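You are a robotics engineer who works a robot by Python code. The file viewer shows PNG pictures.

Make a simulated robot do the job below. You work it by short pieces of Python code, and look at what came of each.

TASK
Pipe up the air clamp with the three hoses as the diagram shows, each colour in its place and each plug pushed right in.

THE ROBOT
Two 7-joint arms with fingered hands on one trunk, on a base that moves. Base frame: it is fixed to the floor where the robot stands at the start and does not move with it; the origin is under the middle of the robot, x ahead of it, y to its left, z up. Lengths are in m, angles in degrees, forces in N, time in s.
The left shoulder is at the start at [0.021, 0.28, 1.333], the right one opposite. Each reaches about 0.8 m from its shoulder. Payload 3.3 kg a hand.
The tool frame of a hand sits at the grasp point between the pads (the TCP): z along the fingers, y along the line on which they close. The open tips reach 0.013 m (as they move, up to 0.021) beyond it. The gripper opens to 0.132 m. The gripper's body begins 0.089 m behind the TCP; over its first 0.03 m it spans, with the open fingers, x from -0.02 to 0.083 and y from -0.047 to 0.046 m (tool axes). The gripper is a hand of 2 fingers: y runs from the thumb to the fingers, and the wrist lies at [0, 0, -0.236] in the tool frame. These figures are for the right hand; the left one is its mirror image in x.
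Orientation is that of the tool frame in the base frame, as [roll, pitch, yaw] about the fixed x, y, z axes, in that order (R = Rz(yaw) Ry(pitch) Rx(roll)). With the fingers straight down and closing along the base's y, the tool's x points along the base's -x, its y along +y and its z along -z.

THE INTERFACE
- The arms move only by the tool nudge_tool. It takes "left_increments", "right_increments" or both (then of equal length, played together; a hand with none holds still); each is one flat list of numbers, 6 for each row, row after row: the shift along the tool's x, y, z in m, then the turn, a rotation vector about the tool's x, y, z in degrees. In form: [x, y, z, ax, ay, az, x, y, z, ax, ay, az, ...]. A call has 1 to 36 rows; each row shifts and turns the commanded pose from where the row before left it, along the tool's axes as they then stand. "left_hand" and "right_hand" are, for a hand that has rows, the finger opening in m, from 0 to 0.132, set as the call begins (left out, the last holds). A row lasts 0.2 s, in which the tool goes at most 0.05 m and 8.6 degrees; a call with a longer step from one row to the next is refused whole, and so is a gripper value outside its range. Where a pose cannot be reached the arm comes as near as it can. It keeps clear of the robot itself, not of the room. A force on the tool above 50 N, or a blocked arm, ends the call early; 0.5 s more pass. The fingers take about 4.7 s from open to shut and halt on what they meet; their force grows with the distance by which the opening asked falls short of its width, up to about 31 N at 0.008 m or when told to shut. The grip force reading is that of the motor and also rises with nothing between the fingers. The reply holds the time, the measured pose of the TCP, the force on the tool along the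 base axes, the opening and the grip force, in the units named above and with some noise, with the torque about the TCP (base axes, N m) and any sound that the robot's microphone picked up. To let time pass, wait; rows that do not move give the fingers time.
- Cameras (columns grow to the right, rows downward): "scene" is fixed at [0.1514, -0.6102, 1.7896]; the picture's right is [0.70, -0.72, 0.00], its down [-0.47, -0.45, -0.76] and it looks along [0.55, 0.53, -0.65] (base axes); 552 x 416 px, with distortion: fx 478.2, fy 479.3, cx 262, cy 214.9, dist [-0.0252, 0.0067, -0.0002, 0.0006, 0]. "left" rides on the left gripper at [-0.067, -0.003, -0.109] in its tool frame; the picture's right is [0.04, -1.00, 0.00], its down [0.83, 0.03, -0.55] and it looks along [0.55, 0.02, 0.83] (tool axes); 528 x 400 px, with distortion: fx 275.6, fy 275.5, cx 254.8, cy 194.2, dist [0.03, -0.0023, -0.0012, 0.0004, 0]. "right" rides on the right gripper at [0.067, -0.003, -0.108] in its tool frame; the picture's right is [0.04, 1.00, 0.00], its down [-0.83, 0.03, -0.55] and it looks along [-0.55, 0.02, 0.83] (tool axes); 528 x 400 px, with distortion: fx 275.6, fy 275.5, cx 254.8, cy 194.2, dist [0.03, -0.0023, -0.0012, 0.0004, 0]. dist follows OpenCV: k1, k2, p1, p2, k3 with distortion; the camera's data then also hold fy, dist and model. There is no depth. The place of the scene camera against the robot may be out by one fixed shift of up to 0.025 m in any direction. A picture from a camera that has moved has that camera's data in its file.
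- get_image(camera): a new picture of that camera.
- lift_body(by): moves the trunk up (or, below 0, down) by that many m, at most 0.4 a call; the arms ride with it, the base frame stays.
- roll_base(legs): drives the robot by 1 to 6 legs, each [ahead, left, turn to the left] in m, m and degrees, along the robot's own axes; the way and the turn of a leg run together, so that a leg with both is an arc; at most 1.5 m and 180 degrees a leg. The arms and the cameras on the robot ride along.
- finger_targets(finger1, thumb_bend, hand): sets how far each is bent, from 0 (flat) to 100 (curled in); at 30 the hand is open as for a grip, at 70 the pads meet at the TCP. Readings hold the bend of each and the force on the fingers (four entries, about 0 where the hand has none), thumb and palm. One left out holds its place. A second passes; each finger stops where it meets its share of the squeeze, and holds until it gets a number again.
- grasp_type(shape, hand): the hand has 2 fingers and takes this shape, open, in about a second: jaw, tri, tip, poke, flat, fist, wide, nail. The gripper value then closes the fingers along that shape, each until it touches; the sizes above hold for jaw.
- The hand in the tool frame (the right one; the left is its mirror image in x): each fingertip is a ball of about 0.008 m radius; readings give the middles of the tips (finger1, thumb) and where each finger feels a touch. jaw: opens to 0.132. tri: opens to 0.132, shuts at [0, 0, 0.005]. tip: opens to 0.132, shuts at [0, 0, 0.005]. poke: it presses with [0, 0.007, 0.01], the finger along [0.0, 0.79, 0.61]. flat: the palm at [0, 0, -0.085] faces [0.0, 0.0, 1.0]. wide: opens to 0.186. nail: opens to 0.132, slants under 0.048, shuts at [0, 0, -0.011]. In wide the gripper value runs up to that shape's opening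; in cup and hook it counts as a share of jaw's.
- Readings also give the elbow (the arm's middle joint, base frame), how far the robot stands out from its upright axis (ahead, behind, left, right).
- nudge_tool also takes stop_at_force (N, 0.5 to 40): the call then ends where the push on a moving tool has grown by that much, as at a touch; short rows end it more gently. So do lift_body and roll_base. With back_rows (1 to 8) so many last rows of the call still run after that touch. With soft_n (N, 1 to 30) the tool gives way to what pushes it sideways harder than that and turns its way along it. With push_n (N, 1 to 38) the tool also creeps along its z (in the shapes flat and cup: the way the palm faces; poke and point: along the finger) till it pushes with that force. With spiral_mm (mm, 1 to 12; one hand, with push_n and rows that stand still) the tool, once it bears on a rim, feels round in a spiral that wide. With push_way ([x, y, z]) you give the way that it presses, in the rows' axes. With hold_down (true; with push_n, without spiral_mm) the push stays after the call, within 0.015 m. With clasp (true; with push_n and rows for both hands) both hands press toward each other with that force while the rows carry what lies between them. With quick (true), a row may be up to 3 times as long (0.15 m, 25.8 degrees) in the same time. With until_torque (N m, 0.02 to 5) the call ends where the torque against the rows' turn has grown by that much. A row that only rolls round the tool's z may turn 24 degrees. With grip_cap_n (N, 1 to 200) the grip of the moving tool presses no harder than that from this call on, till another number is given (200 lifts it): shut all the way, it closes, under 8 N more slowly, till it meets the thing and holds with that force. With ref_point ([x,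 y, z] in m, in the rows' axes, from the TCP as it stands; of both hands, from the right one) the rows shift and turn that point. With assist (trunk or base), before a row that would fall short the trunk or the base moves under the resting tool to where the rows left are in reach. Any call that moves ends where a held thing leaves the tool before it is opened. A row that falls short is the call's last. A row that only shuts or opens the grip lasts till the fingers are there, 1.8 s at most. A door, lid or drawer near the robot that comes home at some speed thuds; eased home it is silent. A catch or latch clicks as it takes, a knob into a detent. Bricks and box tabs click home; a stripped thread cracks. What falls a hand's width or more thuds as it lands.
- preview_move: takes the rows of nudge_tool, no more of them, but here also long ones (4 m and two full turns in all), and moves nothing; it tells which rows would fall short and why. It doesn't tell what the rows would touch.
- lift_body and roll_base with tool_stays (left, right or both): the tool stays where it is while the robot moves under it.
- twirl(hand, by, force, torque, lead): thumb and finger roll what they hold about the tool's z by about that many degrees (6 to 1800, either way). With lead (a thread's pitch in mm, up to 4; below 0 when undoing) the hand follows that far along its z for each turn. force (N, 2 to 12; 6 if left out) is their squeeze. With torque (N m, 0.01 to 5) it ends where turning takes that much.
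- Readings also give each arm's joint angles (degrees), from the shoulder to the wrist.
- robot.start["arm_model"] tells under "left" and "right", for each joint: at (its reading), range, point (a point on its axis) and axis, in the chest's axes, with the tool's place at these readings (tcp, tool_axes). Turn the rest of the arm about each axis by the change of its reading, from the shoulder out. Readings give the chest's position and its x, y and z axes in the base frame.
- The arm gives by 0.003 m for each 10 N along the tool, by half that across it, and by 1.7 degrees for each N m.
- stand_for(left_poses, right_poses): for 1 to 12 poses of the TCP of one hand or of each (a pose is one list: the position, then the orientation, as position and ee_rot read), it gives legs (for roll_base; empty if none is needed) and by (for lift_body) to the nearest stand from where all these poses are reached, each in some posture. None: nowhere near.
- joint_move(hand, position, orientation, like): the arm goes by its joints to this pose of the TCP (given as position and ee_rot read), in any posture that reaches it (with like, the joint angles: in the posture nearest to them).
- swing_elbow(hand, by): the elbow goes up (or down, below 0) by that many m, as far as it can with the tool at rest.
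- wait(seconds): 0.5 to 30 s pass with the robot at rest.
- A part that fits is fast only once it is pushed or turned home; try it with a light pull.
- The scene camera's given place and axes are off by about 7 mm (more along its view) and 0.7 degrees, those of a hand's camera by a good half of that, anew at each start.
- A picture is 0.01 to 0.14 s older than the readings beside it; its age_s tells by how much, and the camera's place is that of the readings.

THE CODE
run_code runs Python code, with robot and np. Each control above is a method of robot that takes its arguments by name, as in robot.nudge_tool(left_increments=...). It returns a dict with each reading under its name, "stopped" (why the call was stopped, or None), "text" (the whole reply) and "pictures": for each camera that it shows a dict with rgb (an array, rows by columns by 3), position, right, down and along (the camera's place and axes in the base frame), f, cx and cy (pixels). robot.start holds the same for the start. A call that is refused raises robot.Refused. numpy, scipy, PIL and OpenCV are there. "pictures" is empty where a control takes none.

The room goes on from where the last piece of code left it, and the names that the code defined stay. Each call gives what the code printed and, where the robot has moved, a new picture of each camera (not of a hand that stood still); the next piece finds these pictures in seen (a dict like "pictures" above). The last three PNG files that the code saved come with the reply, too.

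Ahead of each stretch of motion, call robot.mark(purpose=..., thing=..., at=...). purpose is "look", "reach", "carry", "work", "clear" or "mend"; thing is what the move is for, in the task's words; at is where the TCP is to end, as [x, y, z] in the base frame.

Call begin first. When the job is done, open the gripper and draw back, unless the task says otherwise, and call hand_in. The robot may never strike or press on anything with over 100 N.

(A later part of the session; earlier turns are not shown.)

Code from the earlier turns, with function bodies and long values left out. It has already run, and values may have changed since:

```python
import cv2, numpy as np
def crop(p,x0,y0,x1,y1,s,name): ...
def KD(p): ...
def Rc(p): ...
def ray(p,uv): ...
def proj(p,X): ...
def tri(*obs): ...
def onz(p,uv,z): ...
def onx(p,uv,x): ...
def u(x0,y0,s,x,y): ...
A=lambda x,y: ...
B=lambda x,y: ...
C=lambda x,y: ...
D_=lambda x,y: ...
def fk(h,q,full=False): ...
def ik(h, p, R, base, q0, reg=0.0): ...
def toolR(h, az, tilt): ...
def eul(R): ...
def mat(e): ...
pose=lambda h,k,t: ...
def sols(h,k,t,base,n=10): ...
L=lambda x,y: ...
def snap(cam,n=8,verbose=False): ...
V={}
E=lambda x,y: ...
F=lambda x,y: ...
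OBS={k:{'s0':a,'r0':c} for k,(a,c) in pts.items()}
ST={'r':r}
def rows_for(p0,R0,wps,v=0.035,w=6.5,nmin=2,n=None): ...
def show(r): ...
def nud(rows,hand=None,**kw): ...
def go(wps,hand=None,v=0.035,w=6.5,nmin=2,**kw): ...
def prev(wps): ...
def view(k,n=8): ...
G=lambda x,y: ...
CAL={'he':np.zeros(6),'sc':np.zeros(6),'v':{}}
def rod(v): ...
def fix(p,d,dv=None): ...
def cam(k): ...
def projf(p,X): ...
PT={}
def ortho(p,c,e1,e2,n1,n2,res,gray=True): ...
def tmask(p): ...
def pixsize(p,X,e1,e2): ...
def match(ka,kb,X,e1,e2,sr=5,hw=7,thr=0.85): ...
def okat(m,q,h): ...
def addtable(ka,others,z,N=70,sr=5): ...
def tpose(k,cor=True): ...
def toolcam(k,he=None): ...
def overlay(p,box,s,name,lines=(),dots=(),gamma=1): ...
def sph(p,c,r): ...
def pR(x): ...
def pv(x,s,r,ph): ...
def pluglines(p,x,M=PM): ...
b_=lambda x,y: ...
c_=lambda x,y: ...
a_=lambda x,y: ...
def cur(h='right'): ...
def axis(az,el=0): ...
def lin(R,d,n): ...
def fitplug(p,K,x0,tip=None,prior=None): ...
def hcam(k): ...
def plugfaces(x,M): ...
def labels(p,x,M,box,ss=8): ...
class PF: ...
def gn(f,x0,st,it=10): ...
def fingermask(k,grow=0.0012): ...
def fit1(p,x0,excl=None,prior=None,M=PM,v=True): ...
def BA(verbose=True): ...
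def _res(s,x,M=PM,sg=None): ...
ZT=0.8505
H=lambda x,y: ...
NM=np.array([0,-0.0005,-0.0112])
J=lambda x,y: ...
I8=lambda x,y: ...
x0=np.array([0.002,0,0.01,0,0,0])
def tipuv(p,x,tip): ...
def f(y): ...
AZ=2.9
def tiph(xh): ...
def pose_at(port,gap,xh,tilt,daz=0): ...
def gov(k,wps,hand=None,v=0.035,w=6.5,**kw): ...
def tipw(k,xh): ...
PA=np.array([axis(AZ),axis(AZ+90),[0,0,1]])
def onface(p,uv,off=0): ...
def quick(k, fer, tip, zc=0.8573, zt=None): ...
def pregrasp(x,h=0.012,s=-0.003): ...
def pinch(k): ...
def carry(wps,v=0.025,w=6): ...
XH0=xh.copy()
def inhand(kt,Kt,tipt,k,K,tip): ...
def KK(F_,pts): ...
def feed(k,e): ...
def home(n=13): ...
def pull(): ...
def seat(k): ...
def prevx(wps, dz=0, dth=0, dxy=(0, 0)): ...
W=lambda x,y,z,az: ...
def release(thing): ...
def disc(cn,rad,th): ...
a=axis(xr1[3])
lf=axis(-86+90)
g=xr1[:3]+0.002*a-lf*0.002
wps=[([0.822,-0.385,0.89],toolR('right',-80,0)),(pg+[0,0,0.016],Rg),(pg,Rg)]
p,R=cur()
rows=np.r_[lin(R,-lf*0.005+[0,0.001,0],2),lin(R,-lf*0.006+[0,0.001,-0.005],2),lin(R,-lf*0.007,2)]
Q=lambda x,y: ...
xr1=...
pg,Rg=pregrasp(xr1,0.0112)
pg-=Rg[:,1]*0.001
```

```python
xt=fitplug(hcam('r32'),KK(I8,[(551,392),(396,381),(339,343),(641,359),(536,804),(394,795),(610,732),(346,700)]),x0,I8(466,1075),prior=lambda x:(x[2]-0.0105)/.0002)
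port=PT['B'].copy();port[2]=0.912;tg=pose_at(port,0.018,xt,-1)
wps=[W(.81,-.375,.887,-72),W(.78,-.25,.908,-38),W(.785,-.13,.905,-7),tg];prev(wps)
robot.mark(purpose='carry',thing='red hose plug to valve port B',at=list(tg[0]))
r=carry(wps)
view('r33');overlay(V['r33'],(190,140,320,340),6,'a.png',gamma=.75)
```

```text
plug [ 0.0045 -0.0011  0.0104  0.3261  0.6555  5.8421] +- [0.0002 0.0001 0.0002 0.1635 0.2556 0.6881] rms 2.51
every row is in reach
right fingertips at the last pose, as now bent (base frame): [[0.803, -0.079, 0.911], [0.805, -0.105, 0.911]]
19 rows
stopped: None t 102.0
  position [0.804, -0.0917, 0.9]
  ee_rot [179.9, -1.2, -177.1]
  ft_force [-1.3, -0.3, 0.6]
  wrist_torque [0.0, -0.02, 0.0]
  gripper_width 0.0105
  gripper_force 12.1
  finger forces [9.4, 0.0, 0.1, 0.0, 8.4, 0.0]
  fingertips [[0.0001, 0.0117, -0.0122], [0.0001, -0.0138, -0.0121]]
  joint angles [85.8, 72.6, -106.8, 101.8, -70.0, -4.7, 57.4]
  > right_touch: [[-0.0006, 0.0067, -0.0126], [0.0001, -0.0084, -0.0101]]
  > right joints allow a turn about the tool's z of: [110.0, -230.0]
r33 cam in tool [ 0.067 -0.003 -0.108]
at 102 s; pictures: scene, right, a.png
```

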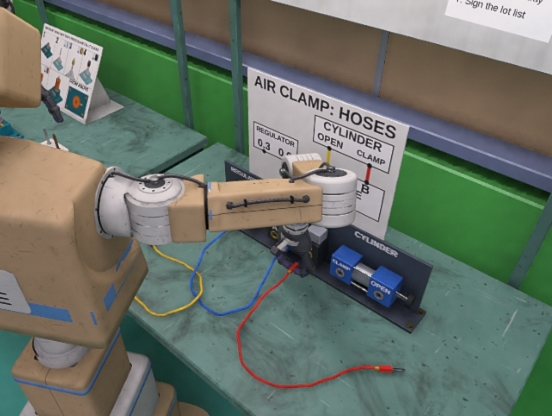

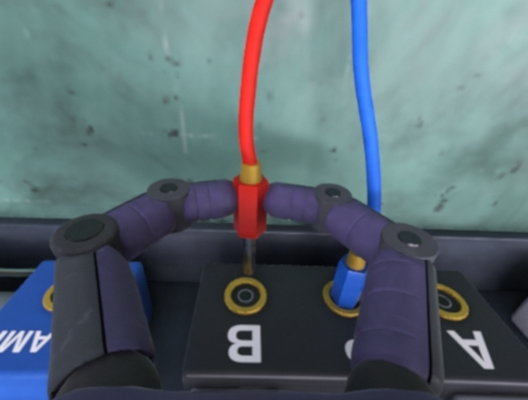

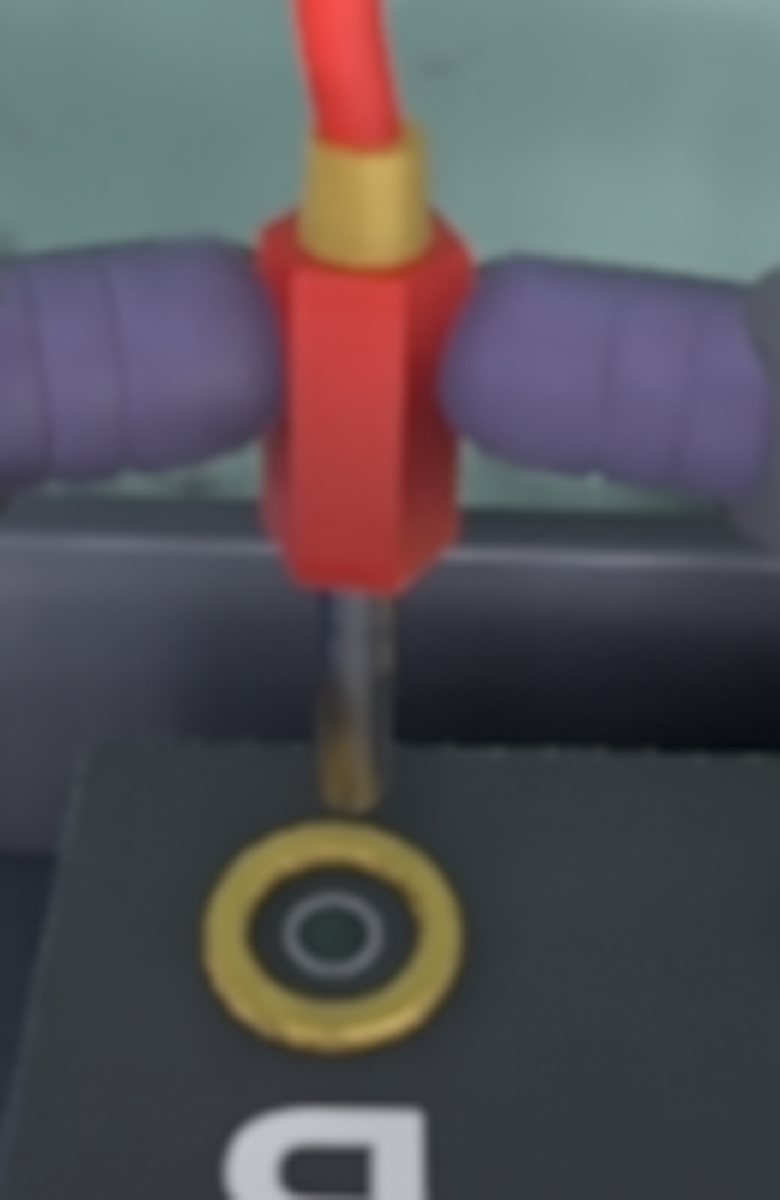

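```python
def held(k,pts,tip): return fitplug(hcam(k),KK(J,pts),xt,J(*tip),prior=lambda x:(x[0]-xt[0])/.0004)
xh=held('r33',[(408,280),(295,270),(256,240),(476,265),(398,594),(293,586),(460,543),(262,527)],(351,814))
OBS['B']['r33']=J(333,935);addtable('r33',['r16','r17','r1'],CAL['z'],N=30);BA(['A','B','P','CLAMP'])
e=PA@(PT['B']-tipw('r33',xh));print('port - tip',e,tiph(xh),CAL['v']['r33'])
```

```text
plug [ 0.005  -0.0011  0.0088  0.5447  3.5906  7.9742] +- [0.0003 0.0001 0.0004 0.1651 0.3564 0.721 ] rms 2.29
r33 table features 9
he [ 0.0008 -0.0003 -0.0056 -0.0011  0.0047  0.0041] +- [0.0003 0.0003 0.0005 0.0008 0.0011 0.0011]
table z 0.8498 0.0006
{'r0': (59, 0.16), 'r1': (83, 0.12), 'r11': (20, 0.08), 'r16': (27, 0.15), 'r17': (21, 0.12), 'r2': (88, 0.13), 'r23': (24, 0.12), 'r26': (14, 0.08), 'r29': (11, 0.04), 'r3': (74, 0.07), 'r33': (10, 0.15), 'r4': (43, 0.1), 'r7': (59, 0.06), 'r9': (11, 0.07), 's0': (96, 0.17)}
A [0.8619 0.024  0.9126] [0.001  0.0006 0.0009]
P [ 0.8649 -0.0324  0.9126] [0.001  0.0004 0.0009]
B [ 0.8685 -0.0892  0.9118] [0.0008 0.0004 0.0007]
CLAMP [ 0.8726 -0.1871  0.9119] [0.001  0.0006 0.0011]
port - tip [ 0.0184 -0.0012  0.0006] [ 0.0476 -0.0007  0.0115] [-0.0005  0.0006 -0.0002  0.0006  0.0003 -0.0005]
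at 102 s; pictures: none, as the robot has not moved
```

```python
def feed(k,e):
    p,R=tpose(k);ST['p0']=p+axis(AZ)*e[0]
    d=PA.T@[e[0]-0.004,e[1],e[2]];n=max(1,int(np.ceil(np.linalg.norm(d)/0.005)))
    rows=np.r_[lin(R,d,n),lin(R,axis(AZ)*0.009,6),lin(R,axis(AZ)*0.003,1)]
    r=nud(rows,stop_at_force=4);print('depth',PA@(cur()[0]-ST['p0']));return r
def insert(k,e,thing):
    robot.mark(purpose='work',thing=thing,at=list(tpose(k)[0]+axis(AZ)*(e[0]+0.03)))
    r=feed(k,e);view(k+'f',3);crop(V[k+'f'],190,140,320,320,5,'c.png')
    # the plug must not have moved in the fingers
    a,b=[V[q]['rgb'][160:236,238:264].astype(np.float32) for q in (k,k+'f')]
    cc=cv2.matchTemplate(V[k+'f']['rgb'][154:242,232:270].astype(np.float32),a,cv2.TM_CCOEFF_NORMED);sh=np.array(np.unravel_index(cc.argmax(),cc.shape))-6;print('shift in fingers',sh,cc.max())
    if r['stopped'] is None and abs(r['right_ft_force'][0])<2.5 and np.abs(sh).max()<=1 and cc.max()>0.93: r=seat(k)
    return r
r=insert('r33',e,'red hose plug into valve port B')
```

```text
stopped: None t 104.4
  position [0.8298, -0.0916, 0.8992]
  ee_rot [179.9, -1.3, -177.1]
  ft_force [-0.4, -0.8, -0.5]
  wrist_torque [0.04, -0.03, -0.04]
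  gripper_width 0.0107
  gripper_force 11.9
  finger forces [9.1, 0.1, 0.0, 0.1, 8.4, 0.0]
  fingertips [[0.0001, 0.0117, -0.0122], [0.0001, -0.0138, -0.0121]]
  joint angles [85.8, 69.4, -106.5, 93.2, -69.9, -1.9, 52.6]
  > right_touch: [[-0.0001, 0.0069, -0.0104], [0.0, -0.0078, -0.0095]]
  > right joints allow a turn about the tool's z of: [120.0, -230.0]
depth [ 0.0088 -0.0018 -0.0007]
r33f cam in tool [ 0.067 -0.003 -0.108]
shift in fingers [-1  1] 0.97157025
stopped: None t 107.4
  position [0.8541, -0.0907, 0.8988]
  ee_rot [-179.8, -1.5, -177.0]
  ft_force [-17.9, -0.9, 3.8]
  wrist_torque [0.0, -0.22, -0.05]
  gripper_width 0.0092
  gripper_force 27.4
  finger forces [26.1, 0.0, 0.0, 0.0, 25.4, 0.0]
  fingertips [[0.0001, 0.0108, -0.0137], [-0.0003, -0.0134, -0.0121]]
  joint angles [85.7, 65.3, -106.5, 83.8, -70.3, 1.2, 47.7]
  > right_mean force: [-13.97, -0.35, 2.58]
  > right_touch: [[0.0001, 0.0076, -0.0131], [0.0001, -0.0087, -0.0112]]
  > right joints allow a turn about the tool's z of: [130.0, -230.0]
  > heard: snap
depth [ 0.032  -0.0004 -0.    ]
r33a cam in tool [ 0.067 -0.003 -0.108]
stopped: None t 109.0
  position [0.8524, -0.09, 0.8998]
  ee_rot [179.9, -1.1, -177.2]
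  ft_force [7.7, -0.2, 1.4]
  wrist_torque [0.0, 0.1, 0.0]
  gripper_width 0.0087
  gripper_force 27.8
  finger forces [26.2, 0.0, 0.0, 0.1, 25.4, 0.1]
  fingertips [[0.0001, 0.0108, -0.0137], [-0.0003, -0.0134, -0.0121]]
  joint angles [85.7, 66.9, -105.8, 86.9, -70.4, -0.1, 49.3]
  > right_mean force: [3.64, -0.9, 2.67]
  > right_touch: [[0.0005, 0.0053, -0.0129], [0.0002, -0.0081, -0.0113]]
  > right joints allow a turn about the tool's z of: [120.0, -230.0]
depth [ 0.0308 -0.0015  0.0009]
r33b cam in tool [ 0.067 -0.003 -0.108]
at 109 s; pictures: scene, right, c.png, b.png, a.png
```

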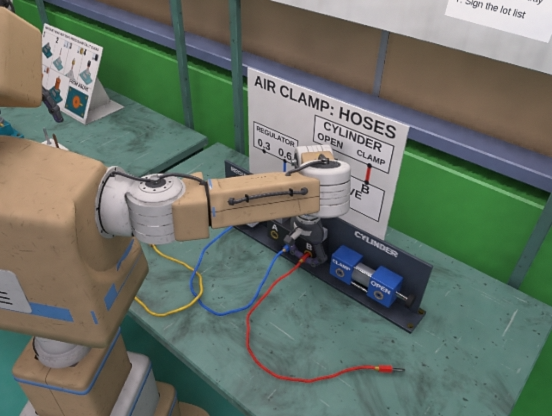

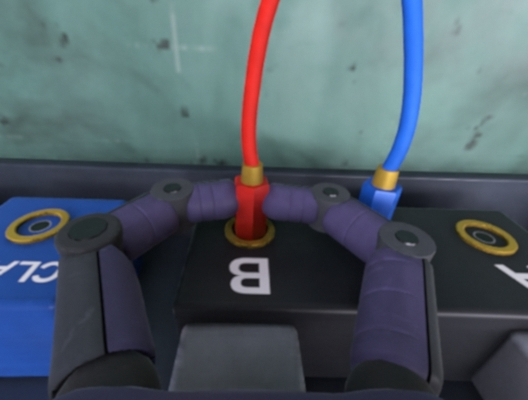

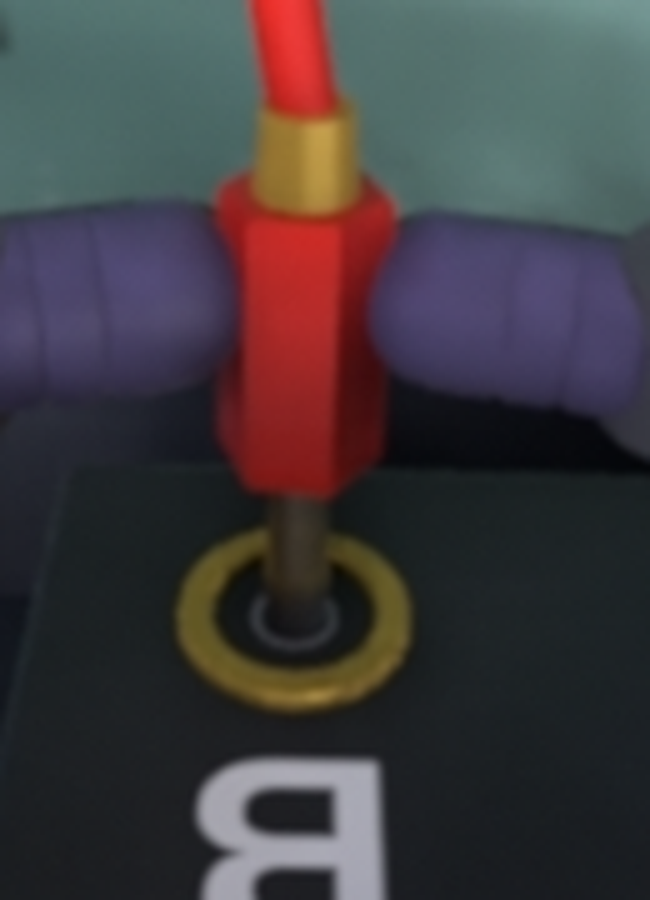

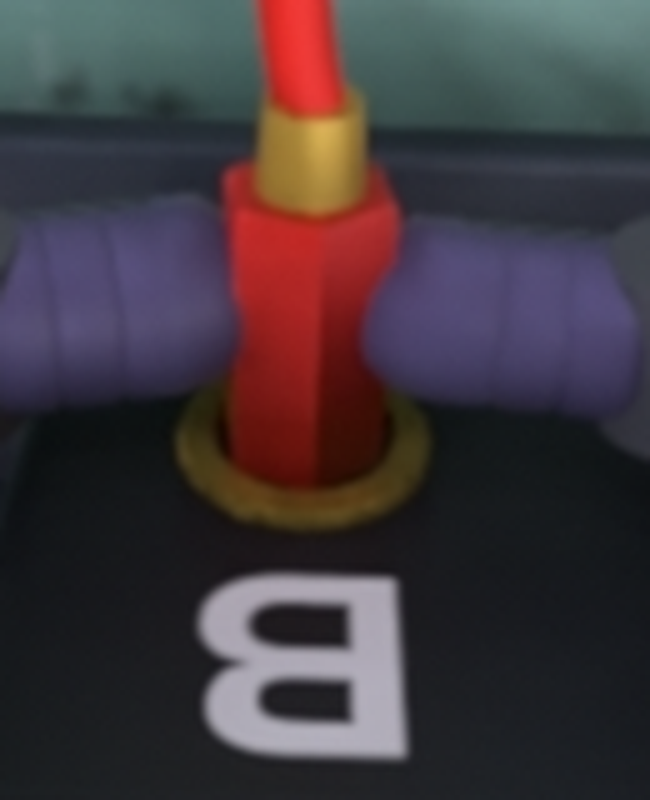

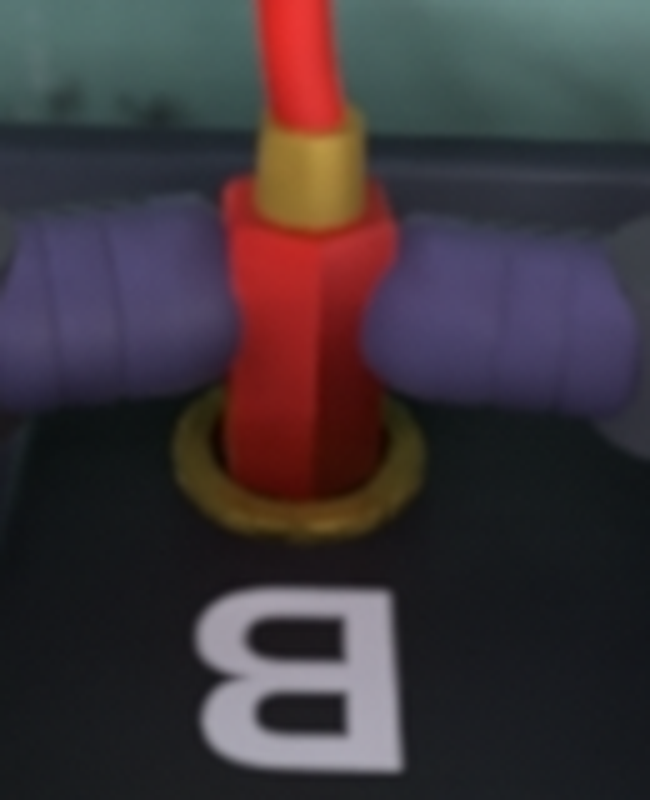

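```python
V['s2']=snap('scene',8);crop(V['s2'],355,350,415,390,16,'a.png')
a,b=onz(cam('s2'),(376,368),.858),onz(cam('s2'),(404,370.3),.857);d=b-a;print(a,b,np.degrees(np.arctan2(d[1],d[0])))
```

```text
[ 0.7433 -0.3906  0.858 ] [ 0.7814 -0.438   0.857 ] -51.21437354696557
at 109 s; pictures: a.png
```

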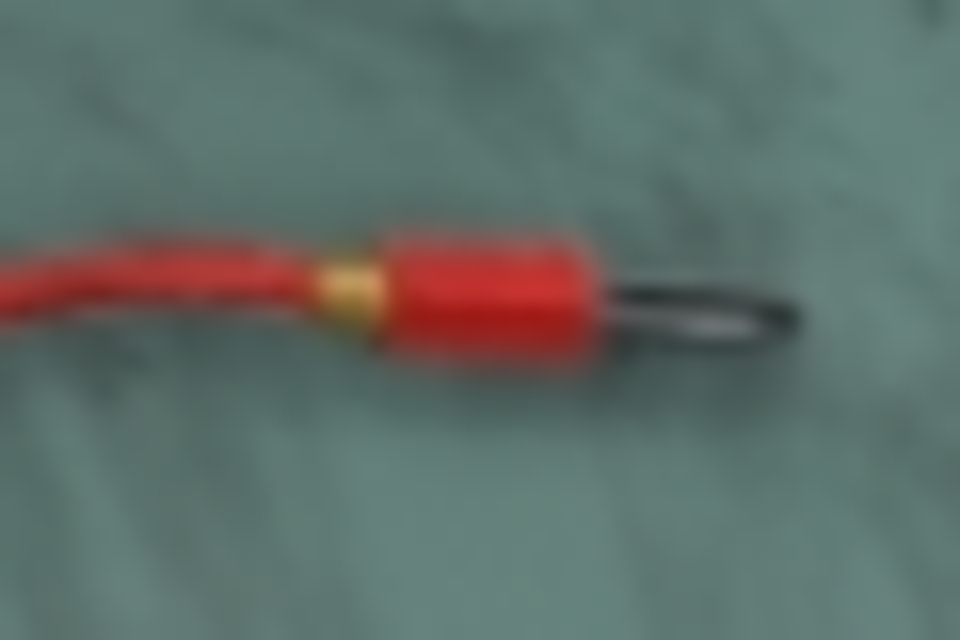

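```python
Q=lambda x,y:u(355,350,16,x,y)
cr=onz(cam('s2'),Q(492,302),.857);d=onz(cam('s2'),Q(805,320),.857)-onz(cam('s2'),Q(350,293),.857);xr2=np.r_[cr,np.degrees(np.arctan2(d[1],d[0])),0,0];print(xr2)
pg,Rg=pregrasp(xr2,0.028)
def release(thing,w=0.021):
    p,R=cur();robot.mark(purpose='clear',thing=thing,at=list(p+[-0.012,0,0.03]))
    return nud(np.zeros((1,6)),hand=w)
mk=lambda p,R:[(p+[-0.012,0,0.028],R),W(.79,-.19,.93,-18),W(.745,-.36,.895,-48),(pg,Rg)]
p,R=cur();txt=robot.preview_move(right_increments=[float(x) for x in np.ravel(rows_for(p,R,mk(p,R)))])['text'];print(txt)
if txt.startswith('every'):
    r=release('red hose plug in valve port B')
    if r['right_gripper_width']>0.018:
        robot.mark(purpose='reach',thing='red hose, second plug',at=list(pg-[0,0,.02]))
        r=go(mk(*cur()))
        view('r34');overlay(cam('r34'),(190,120,350,270),7,'a.png',pluglines(cam('r34'),xr2))
```

```text
[  0.7571  -0.4056   0.857  -50.3242   0.       0.    ]
every row is in reach
right fingertips at the last pose, as now bent (base frame): [[0.763, -0.397, 0.879], [0.745, -0.412, 0.878]]
stopped: None t 111.0
  position [0.8529, -0.0905, 0.9003]
  ee_rot [180.0, -1.1, -177.1]
  ft_force [0.2, 0.3, -0.4]
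  wrist_torque [0.02, -0.03, -0.04]
  gripper_width 0.0215
  gripper_force 0.1
  finger forces [0.0, 0.0, 0.1, 0.0, 0.0, 0.0]
  fingertips [[0.0004, 0.0192, -0.0111], [0.0001, -0.0195, -0.012]]
  joint angles [85.7, 66.6, -105.8, 86.1, -70.5, 0.3, 48.7]
  > right_mean force: [0.22, 0.31, 0.34]
  > right joints allow a turn about the tool's z of: [130.0, -230.0]
stopped: None t 114.8
  position [0.753, -0.4026, 0.8669]
  ee_rot [179.8, 0.5, 130.0]
  ft_force [0.7, -0.1, 0.1]
  wrist_torque [0.02, 0.01, -0.02]
  gripper_width 0.0219
  gripper_force 0.1
  finger forces [0.0, 0.0, 0.1, 0.0, 0.0, 0.0]
  fingertips [[0.0004, 0.0192, -0.0111], [0.0001, -0.0195, -0.012]]
  joint angles [82.6, 101.0, -122.9, 69.6, -51.2, 14.1, 55.3]
  > right joints allow a turn about the tool's z of: [140.0, -240.0]
r34 cam in tool [ 0.067 -0.003 -0.108]
at 115 s; pictures: scene, right, a.png
```

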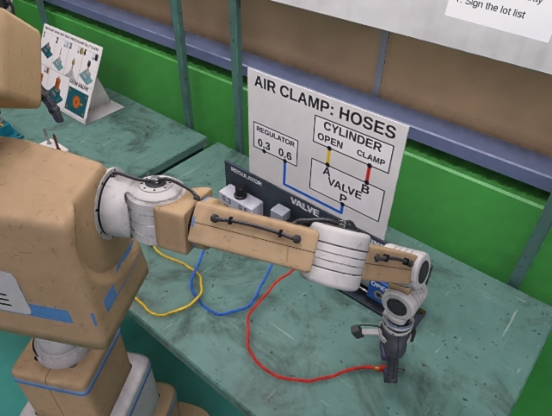

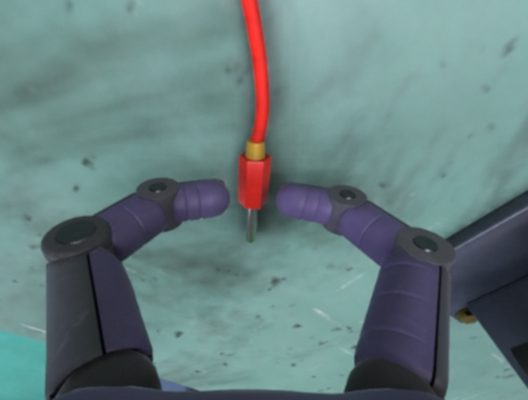

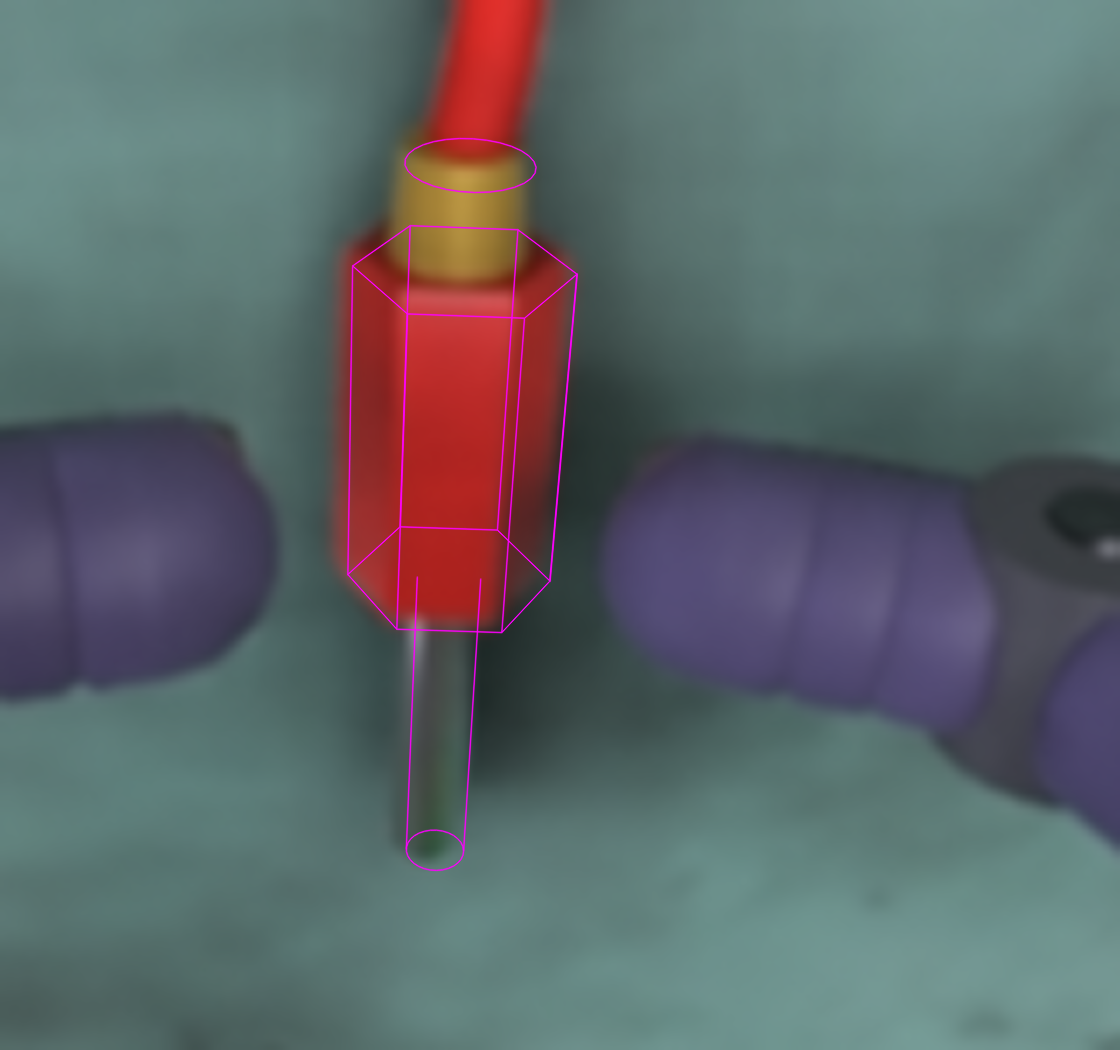

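```python
Q=lambda x,y:u(190,120,7,x,y)
xr2=fitplug(cam('r34'),KK(Q,[(516,293),(398,288),(342,250),(574,260),(492,622),(385,618),(545,572),(333,568)]),xr2,Q(426,866),prior=lambda x:(x[2]-0.857)/.0005)
pg,Rg=pregrasp(xr2,0.0112)
r=go([(pg,Rg)],v=0.008)
r=pinch('r35')
if r['right_gripper_force']>10 and r['right_gripper_width']>0.0105:
    port=PT['CLAMP'].copy();port[2]=0.912;tg=pose_at(port,0.018,XH0,-1)
    robot.mark(purpose='carry',thing='red hose plug to cylinder port CLAMP',at=list(tg[0]))
    r=carry([W(.775,-.30,.9,-25),tg])
    view('r36');overlay(V['r36'],(190,140,320,340),6,'a.png',gamma=.75)
```

```text
plug [  0.7557  -0.405    0.8572 -50.5228   1.4399   0.4167] +- [0.0002 0.0002 0.0004 0.1852 0.3876 0.8447] rms 1.05
stopped: None t 115.8
  position [0.7552, -0.4025, 0.8484]
  ee_rot [179.9, -0.2, 129.6]
  ft_force [0.0, -0.9, 0.4]
  wrist_torque [0.01, -0.03, -0.01]
  gripper_width 0.0219
  gripper_force 0.0
  finger forces [0.0, 0.0, 0.0, 0.1, 0.0, 0.0]
  fingertips [[0.0004, 0.0192, -0.0111], [0.0001, -0.0195, -0.012]]
  joint angles [81.8, 97.3, -130.2, 67.1, -43.9, 18.2, 59.4]
  > right joints allow a turn about the tool's z of: [120.0, -240.0]
stopped: None t 117.6
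  position [0.7546, -0.4023, 0.8476]
  ee_rot [179.9, -0.2, 129.6]
  ft_force [-0.8, 0.3, 3.5]
  wrist_torque [0.02, -0.01, 0.06]
  gripper_width 0.0213
  gripper_force 0.0
  finger forces [1.7, 0.0, 0.0, 0.1, 2.3, 0.0]
  fingertips [[0.0003, 0.0183, -0.0107], [0.0001, -0.0195, -0.012]]
  joint angles [81.6, 96.7, -131.1, 66.7, -42.9, 18.6, 60.1]
  > right_mean force: [-0.41, 0.0, 2.17]
  > right_touch: [[0.0002, 0.0171, -0.0037], [-0.0007, -0.0187, -0.0036]]
  > right joints allow a turn about the tool's z of: [110.0, -240.0]
stopped: None t 119.0
  position [0.7549, -0.4025, 0.8472]
  ee_rot [179.9, -0.2, 129.6]
  ft_force [0.5, 0.0, 1.7]
  wrist_torque [0.02, -0.01, -0.04]
  gripper_width 0.0115
  gripper_force 12.2
  finger forces [10.6, 0.0, 0.1, 0.1, 9.6, 0.0]
  fingertips [[0.0002, 0.0122, -0.0118], [0.0004, -0.0148, -0.0115]]
  joint angles [81.6, 96.7, -131.1, 66.8, -42.8, 18.6, 60.1]
  > right_mean force: [0.4, 0.0, 2.06]
  > right_touch: [[-0.0003, 0.0072, -0.0107], [0.0003, -0.0086, -0.0094]]
  > right joints allow a turn about the tool's z of: [120.0, -240.0]
r35 cam in tool [ 0.067 -0.003 -0.108]
14 rows
stopped: None t 122.2
  position [0.812, -0.1902, 0.8999]
  ee_rot [-180.0, -1.2, -177.2]
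  ft_force [0.4, -0.6, -0.2]
  wrist_torque [-0.03, 0.01, -0.01]
  gripper_width 0.0104
  gripper_force 11.7
  finger forces [9.1, 0.0, 0.1, 0.1, 8.4, 0.0]
  fingertips [[0.0004, 0.0119, -0.011], [0.0003, -0.0148, -0.0114]]
  joint angles [81.4, 84.9, -102.5, 94.0, -69.4, -1.7, 38.1]
  > right_touch: [[0.0001, 0.0065, -0.0106], [-0.0001, -0.0088, -0.01]]
  > right joints allow a turn about the tool's z of: [130.0, -210.0]
r36 cam in tool [ 0.067 -0.003 -0.108]
at 122 s; pictures: scene, right, b.png, a.png
```

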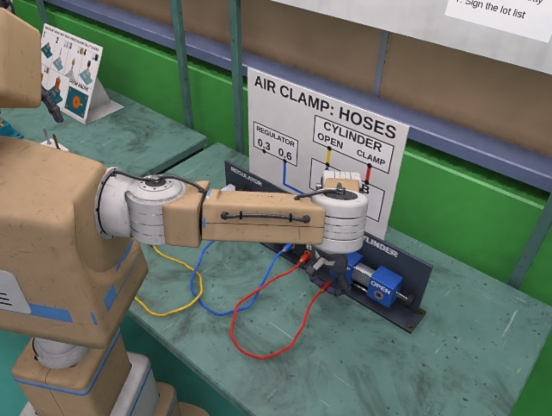

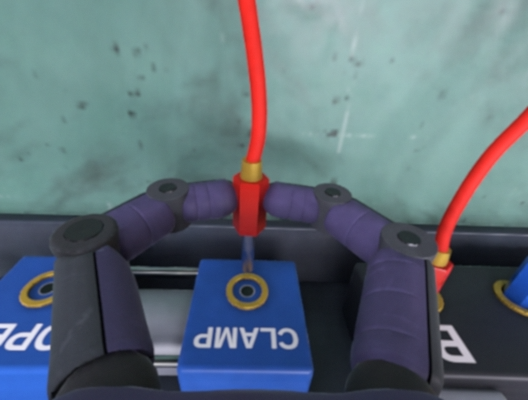

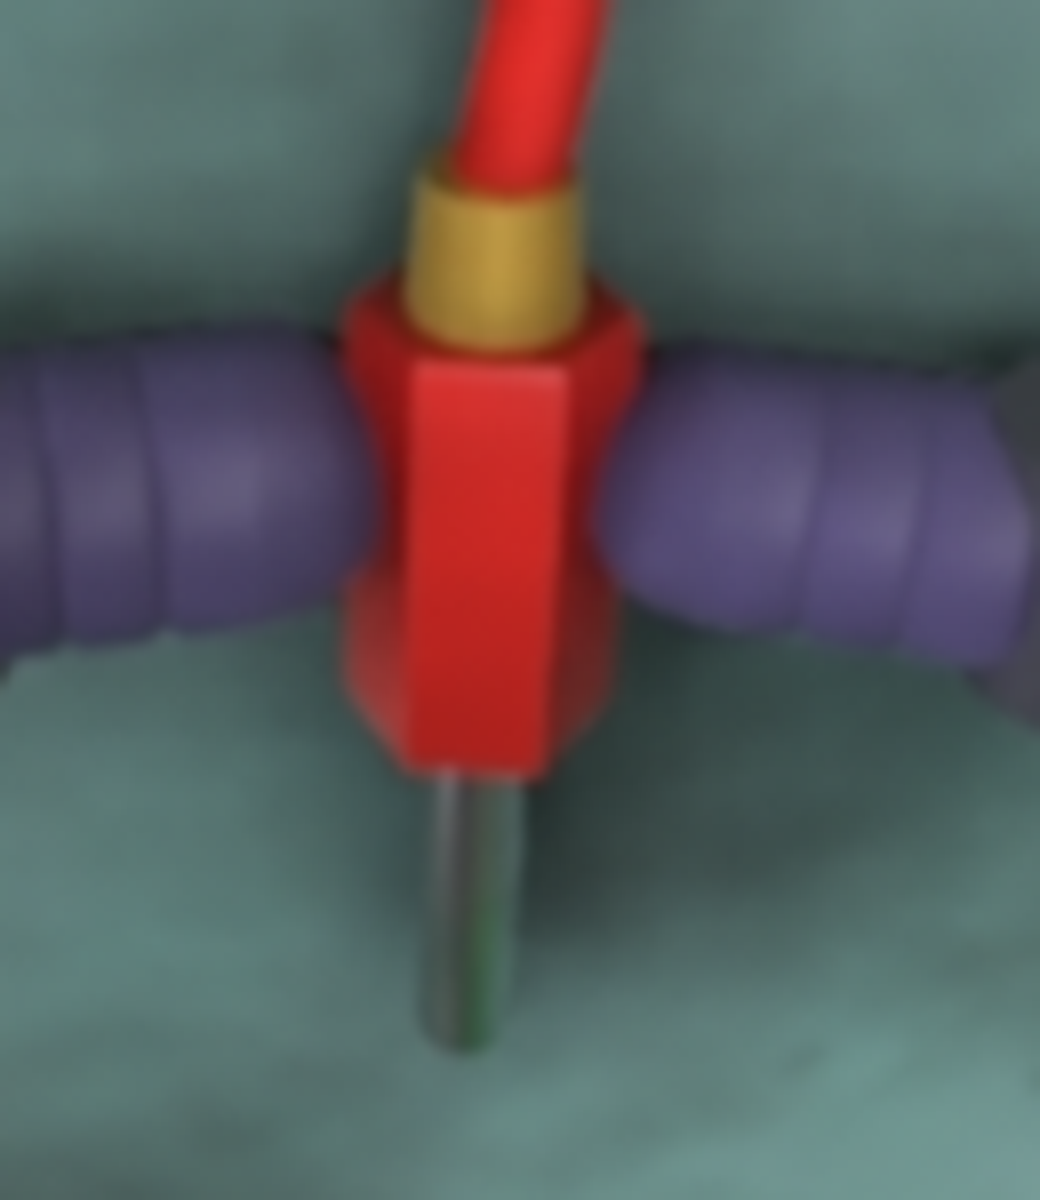

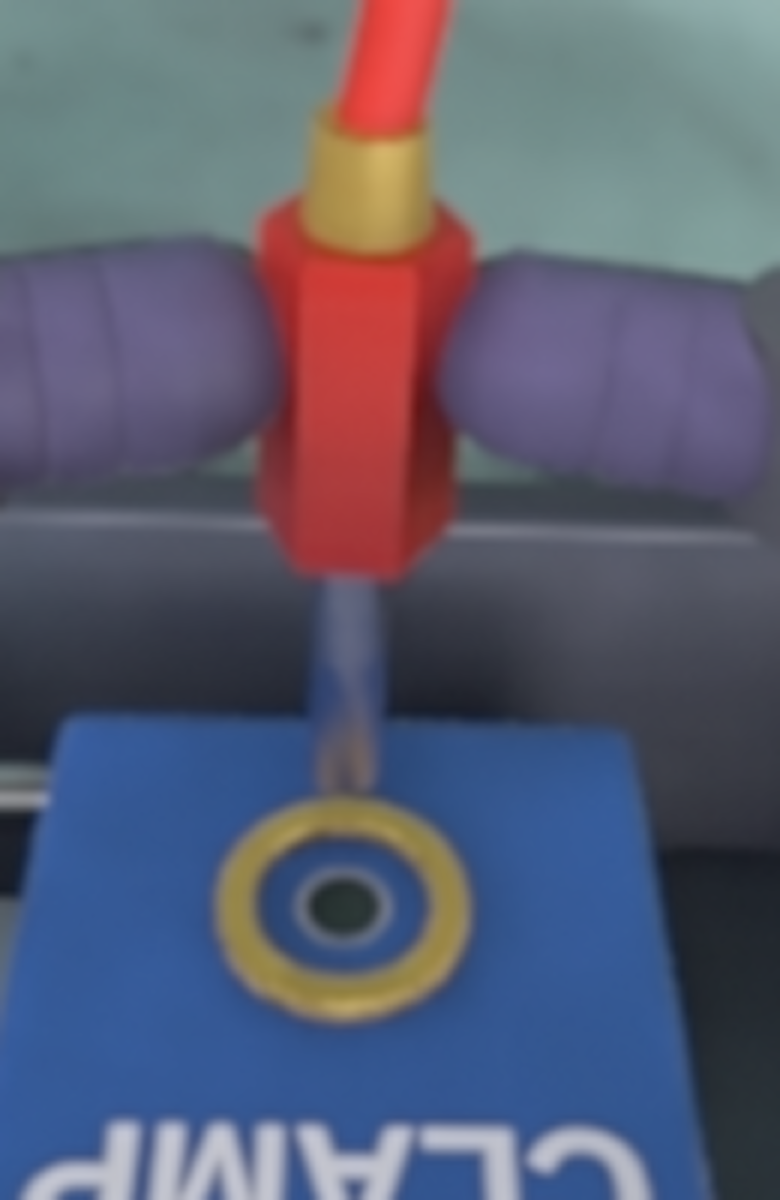

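```python
def ontable(k,pts,tip): return fitplug(hcam(k),KK(I8,pts),x0,I8(*tip),prior=lambda x:(x[2]-0.0105)/.0002)
xt=ontable('r35',[(570,369),(413,360),(343,313),(650,325),(545,778),(405,772),(612,702),(341,685)],(461,1057))
xh=held('r36',[(419,266),(302,259),(257,225),(480,238),(403,581),(296,575),(456,522),(256,507)],(345,797))
OBS['CLAMP']['r36']=J(343,906);addtable('r36',['r33','r16','r29','r1','s0'],CAL['z'],N=30);BA(['A','B','P','CLAMP','OPEN'])
e=PA@(PT['CLAMP']-tipw('r36',xh));print('port - tip',e,tiph(xh),CAL['v']['r36'])
if np.abs(e[1:]).max()<0.002 and abs(PT['CLAMP'][2]-0.912)<0.001: r=insert('r36',e,'red hose plug into cylinder port CLAMP')
```

```text
plug [ 0.0027 -0.001   0.0105 -0.402   0.4052  1.3888] +- [0.0002 0.0001 0.0002 0.1624 0.2561 0.6879] rms 1.77
plug [ 0.0028 -0.0012  0.0096 -0.1632  2.1261  3.6386] +- [0.0003 0.0001 0.0004 0.163  0.3503 0.7072] rms 1.77
r36 table features 7
he [ 0.0008 -0.0002 -0.0056 -0.0011  0.0046  0.0041] +- [0.0002 0.0003 0.0005 0.0008 0.001  0.001 ]
table z 0.8498 0.0006
{'r0': (59, 0.16), 'r1': (83, 0.12), 'r11': (20, 0.08), 'r16': (29, 0.15), 'r17': (21, 0.12), 'r2': (88, 0.13), 'r23': (24, 0.12), 'r26': (14, 0.08), 'r29': (13, 0.04), 'r3': (74, 0.07), 'r33': (14, 0.15), 'r36': (8, 0.1), 'r4': (43, 0.1), 'r7': (59, 0.06), 'r9': (11, 0.07), 's0': (96, 0.17)}
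A [0.8619 0.024  0.9126] [0.001  0.0006 0.0009]
P [ 0.8649 -0.0325  0.9126] [0.001  0.0004 0.0009]
B [ 0.8685 -0.0893  0.9118] [0.0008 0.0004 0.0007]
CLAMP [ 0.8726 -0.1872  0.9124] [0.001  0.0004 0.0009]
OPEN [ 0.8785 -0.2968  0.9123] [0.0016 0.0005 0.0017]
port - tip [0.0163 0.0001 0.001 ] [ 0.0455 -0.0013  0.0112] [ 0.0006  0.0001 -0.0003 -0.0002 -0.0001  0.0003]
stopped: None t 124.7
  position [0.8358, -0.1882, 0.9]
  ee_rot [-180.0, -1.2, -177.2]
  ft_force [-0.2, -0.2, -1.3]
  wrist_torque [0.01, 0.03, 0.02]
  gripper_width 0.0104
  gripper_force 11.9
  finger forces [9.3, 0.0, 0.0, 0.1, 8.2, 0.0]
  fingertips [[0.0004, 0.0119, -0.011], [0.0003, -0.0148, -0.0114]]
  joint angles [81.5, 80.9, -101.9, 86.1, -70.1, 0.5, 34.6]
  > right_touch: [[-0.001, 0.0068, -0.0108], [0.0001, -0.0093, -0.0089]]
  > right joints allow a turn about the tool's z of: [140.0, -210.0]
depth [0.0089 0.0007 0.001 ]
r36f cam in tool [ 0.067 -0.003 -0.108]
shift in fingers [-1  0] 0.97424495
stopped: None t 127.8
  position [0.8602, -0.1895, 0.8993]
  ee_rot [-179.7, -1.4, -177.3]
  ft_force [-22.6, 1.4, 1.0]
  wrist_torque [-0.07, -0.25, 0.0]
  gripper_width 0.009
  gripper_force 28.4
  finger forces [25.1, 0.1, 0.0, 0.0, 23.1, 0.0]
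  fingertips [[0.0011, 0.0126, -0.0135], [0.0001, -0.0132, -0.0117]]
  joint angles [81.4, 75.1, -101.9, 75.0, -70.8, 3.4, 29.7]
  > right_mean force: [-14.08, 0.73, 0.99]
  > right_touch: [[-0.0001, 0.0069, -0.0145], [-0.0004, -0.0082, -0.0107]]
  > right joints allow a turn about the tool's z of: [150.0, -210.0]
  > heard: snap
depth [ 0.0322 -0.001  -0.0013]
r36a cam in tool [ 0.067 -0.003 -0.108]
stopped: None t 129.2
  position [0.8579, -0.1869, 0.8988]
  ee_rot [179.8, -1.0, -177.4]
  ft_force [7.9, -0.7, -1.5]
  wrist_torque [0.0, 0.09, -0.04]
  gripper_width 0.0088
  gripper_force 27.3
  finger forces [24.5, 0.0, 0.0, 0.0, 24.8, 0.0]
  fingertips [[0.0002, 0.0105, -0.0124], [0.0001, -0.0132, -0.0117]]
  joint angles [81.3, 77.4, -101.0, 79.2, -70.7, 2.1, 31.5]
  > right_mean force: [0.91, -0.91, -0.02]
  > right_touch: [[-0.0002, 0.0061, -0.0135], [0.0003, -0.0087, -0.0115]]
  > right joints allow a turn about the tool's z of: [140.0, -210.0]
depth [0.0305 0.0009 0.0008]
r36b cam in tool [ 0.067 -0.003 -0.108]
at 129 s; pictures: scene, right, c.png, b.png, a.png
```

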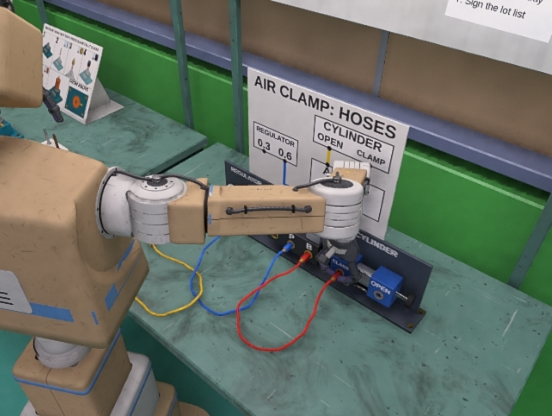

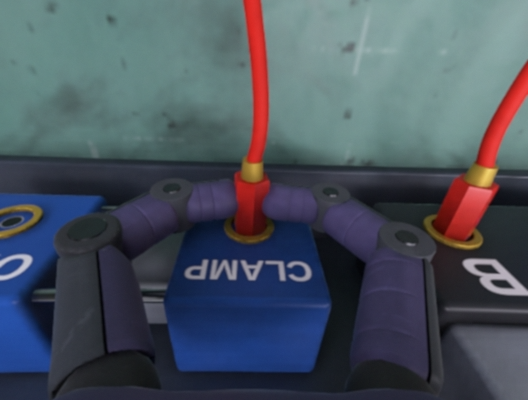

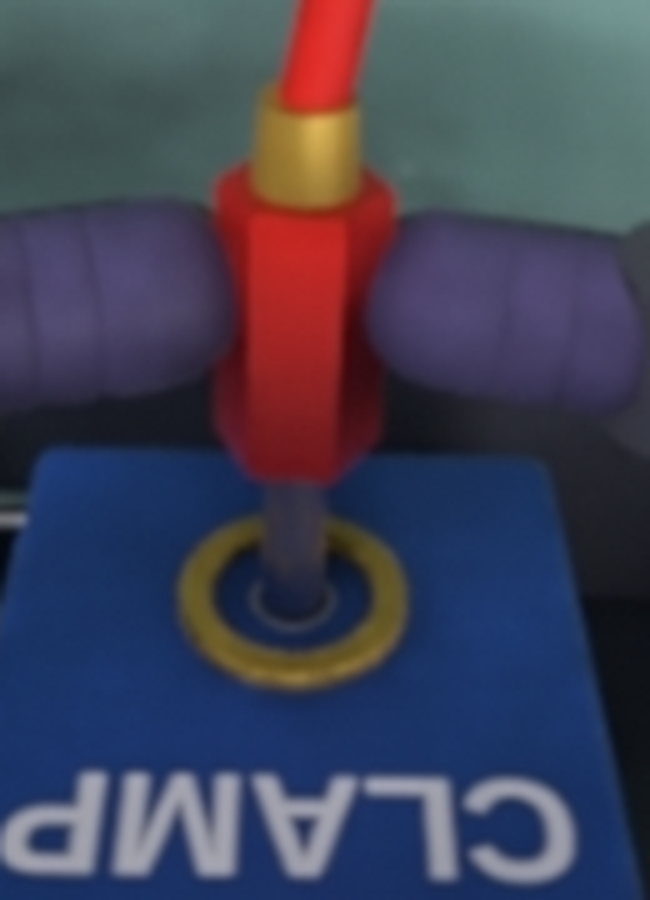

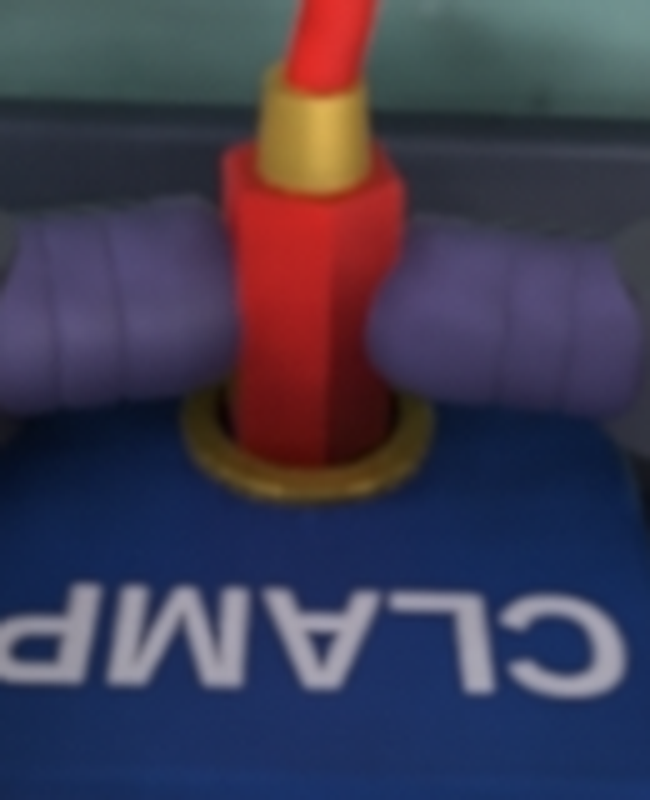

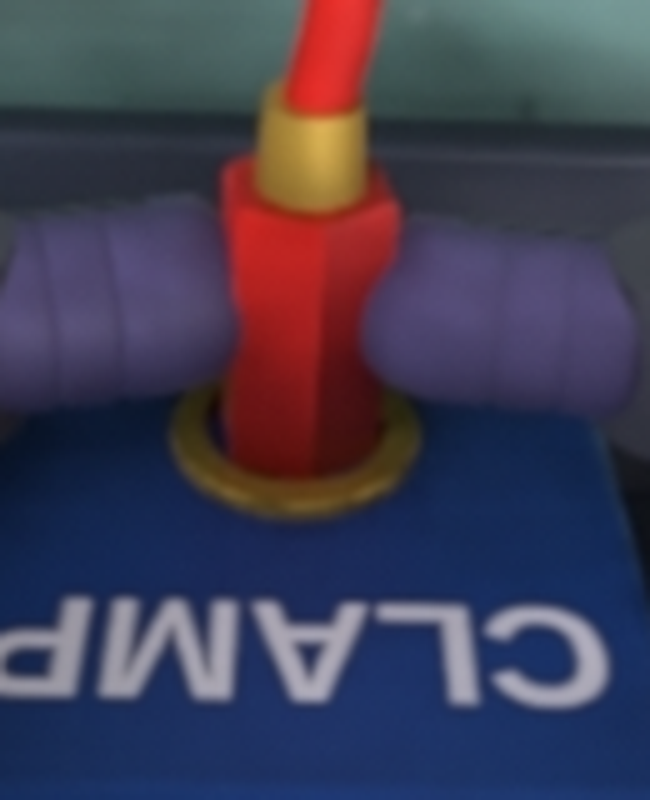

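```python
V['l2']=snap('left',6);crop(V['l2'],280,0,528,140,5,'a.png');V['s3']=snap('scene',6);crop(V['s3'],120,220,350,370,5,'b.png')
# yellow hose's length from the earlier view
pl=[(350,102),(335,93),(322,79),(311,62),(303,48),(285,37),(268,27),(256,22),(243,25),(230,42),(218,55),(214,72),(215,88),(224,100),(234,112),(250,118),(265,123),(285,125),(301,127),(317,137)]
Y=np.array([onz(cam('r1'),q,.855) for q in pl]);print(np.linalg.norm(np.diff(Y,axis=0),axis=1).sum());print(Y[:,:2].round(3).tolist())
for k,c_,t_,f_ in [('y1',E(750,425),E(846,476),E(703,402)),('y2',E(932,200),E(1040,256),E(882,173))]:
    c_,t_,f_=[onz(cam('r1'),q,0.857) for q in (c_,t_,f_)];d=t_-f_;print(k,c_,np.degrees(np.arctan2(d[1],d[0])))
print('y2 now (left cam)',onz(V['l2'],(316,21),.857),'before',onz(V['l1'],(324,25),.857))
```

```text
0.6172907088322753
[[0.553, 0.305], [0.549, 0.269], [0.537, 0.233], [0.519, 0.2], [0.505, 0.176], [0.502, 0.139], [0.499, 0.106], [0.5, 0.084], [0.513, 0.065], [0.545, 0.053], [0.572, 0.04], [0.601, 0.041], [0.627, 0.052], [0.642, 0.075], [0.657, 0.101], [0.656, 0.135], [0.654, 0.167], [0.642, 0.207], [0.634, 0.24], [0.64, 0.281]]
y1 [0.6404 0.2987 0.857 ] 84.92976121427478
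y2 [0.5506 0.3139 0.857 ] 86.8251026977687
y2 now (left cam) [0.5543 0.3177 0.857 ] before [0.5516 0.3141 0.857 ]
at 129 s; pictures: a.png, b.png
```

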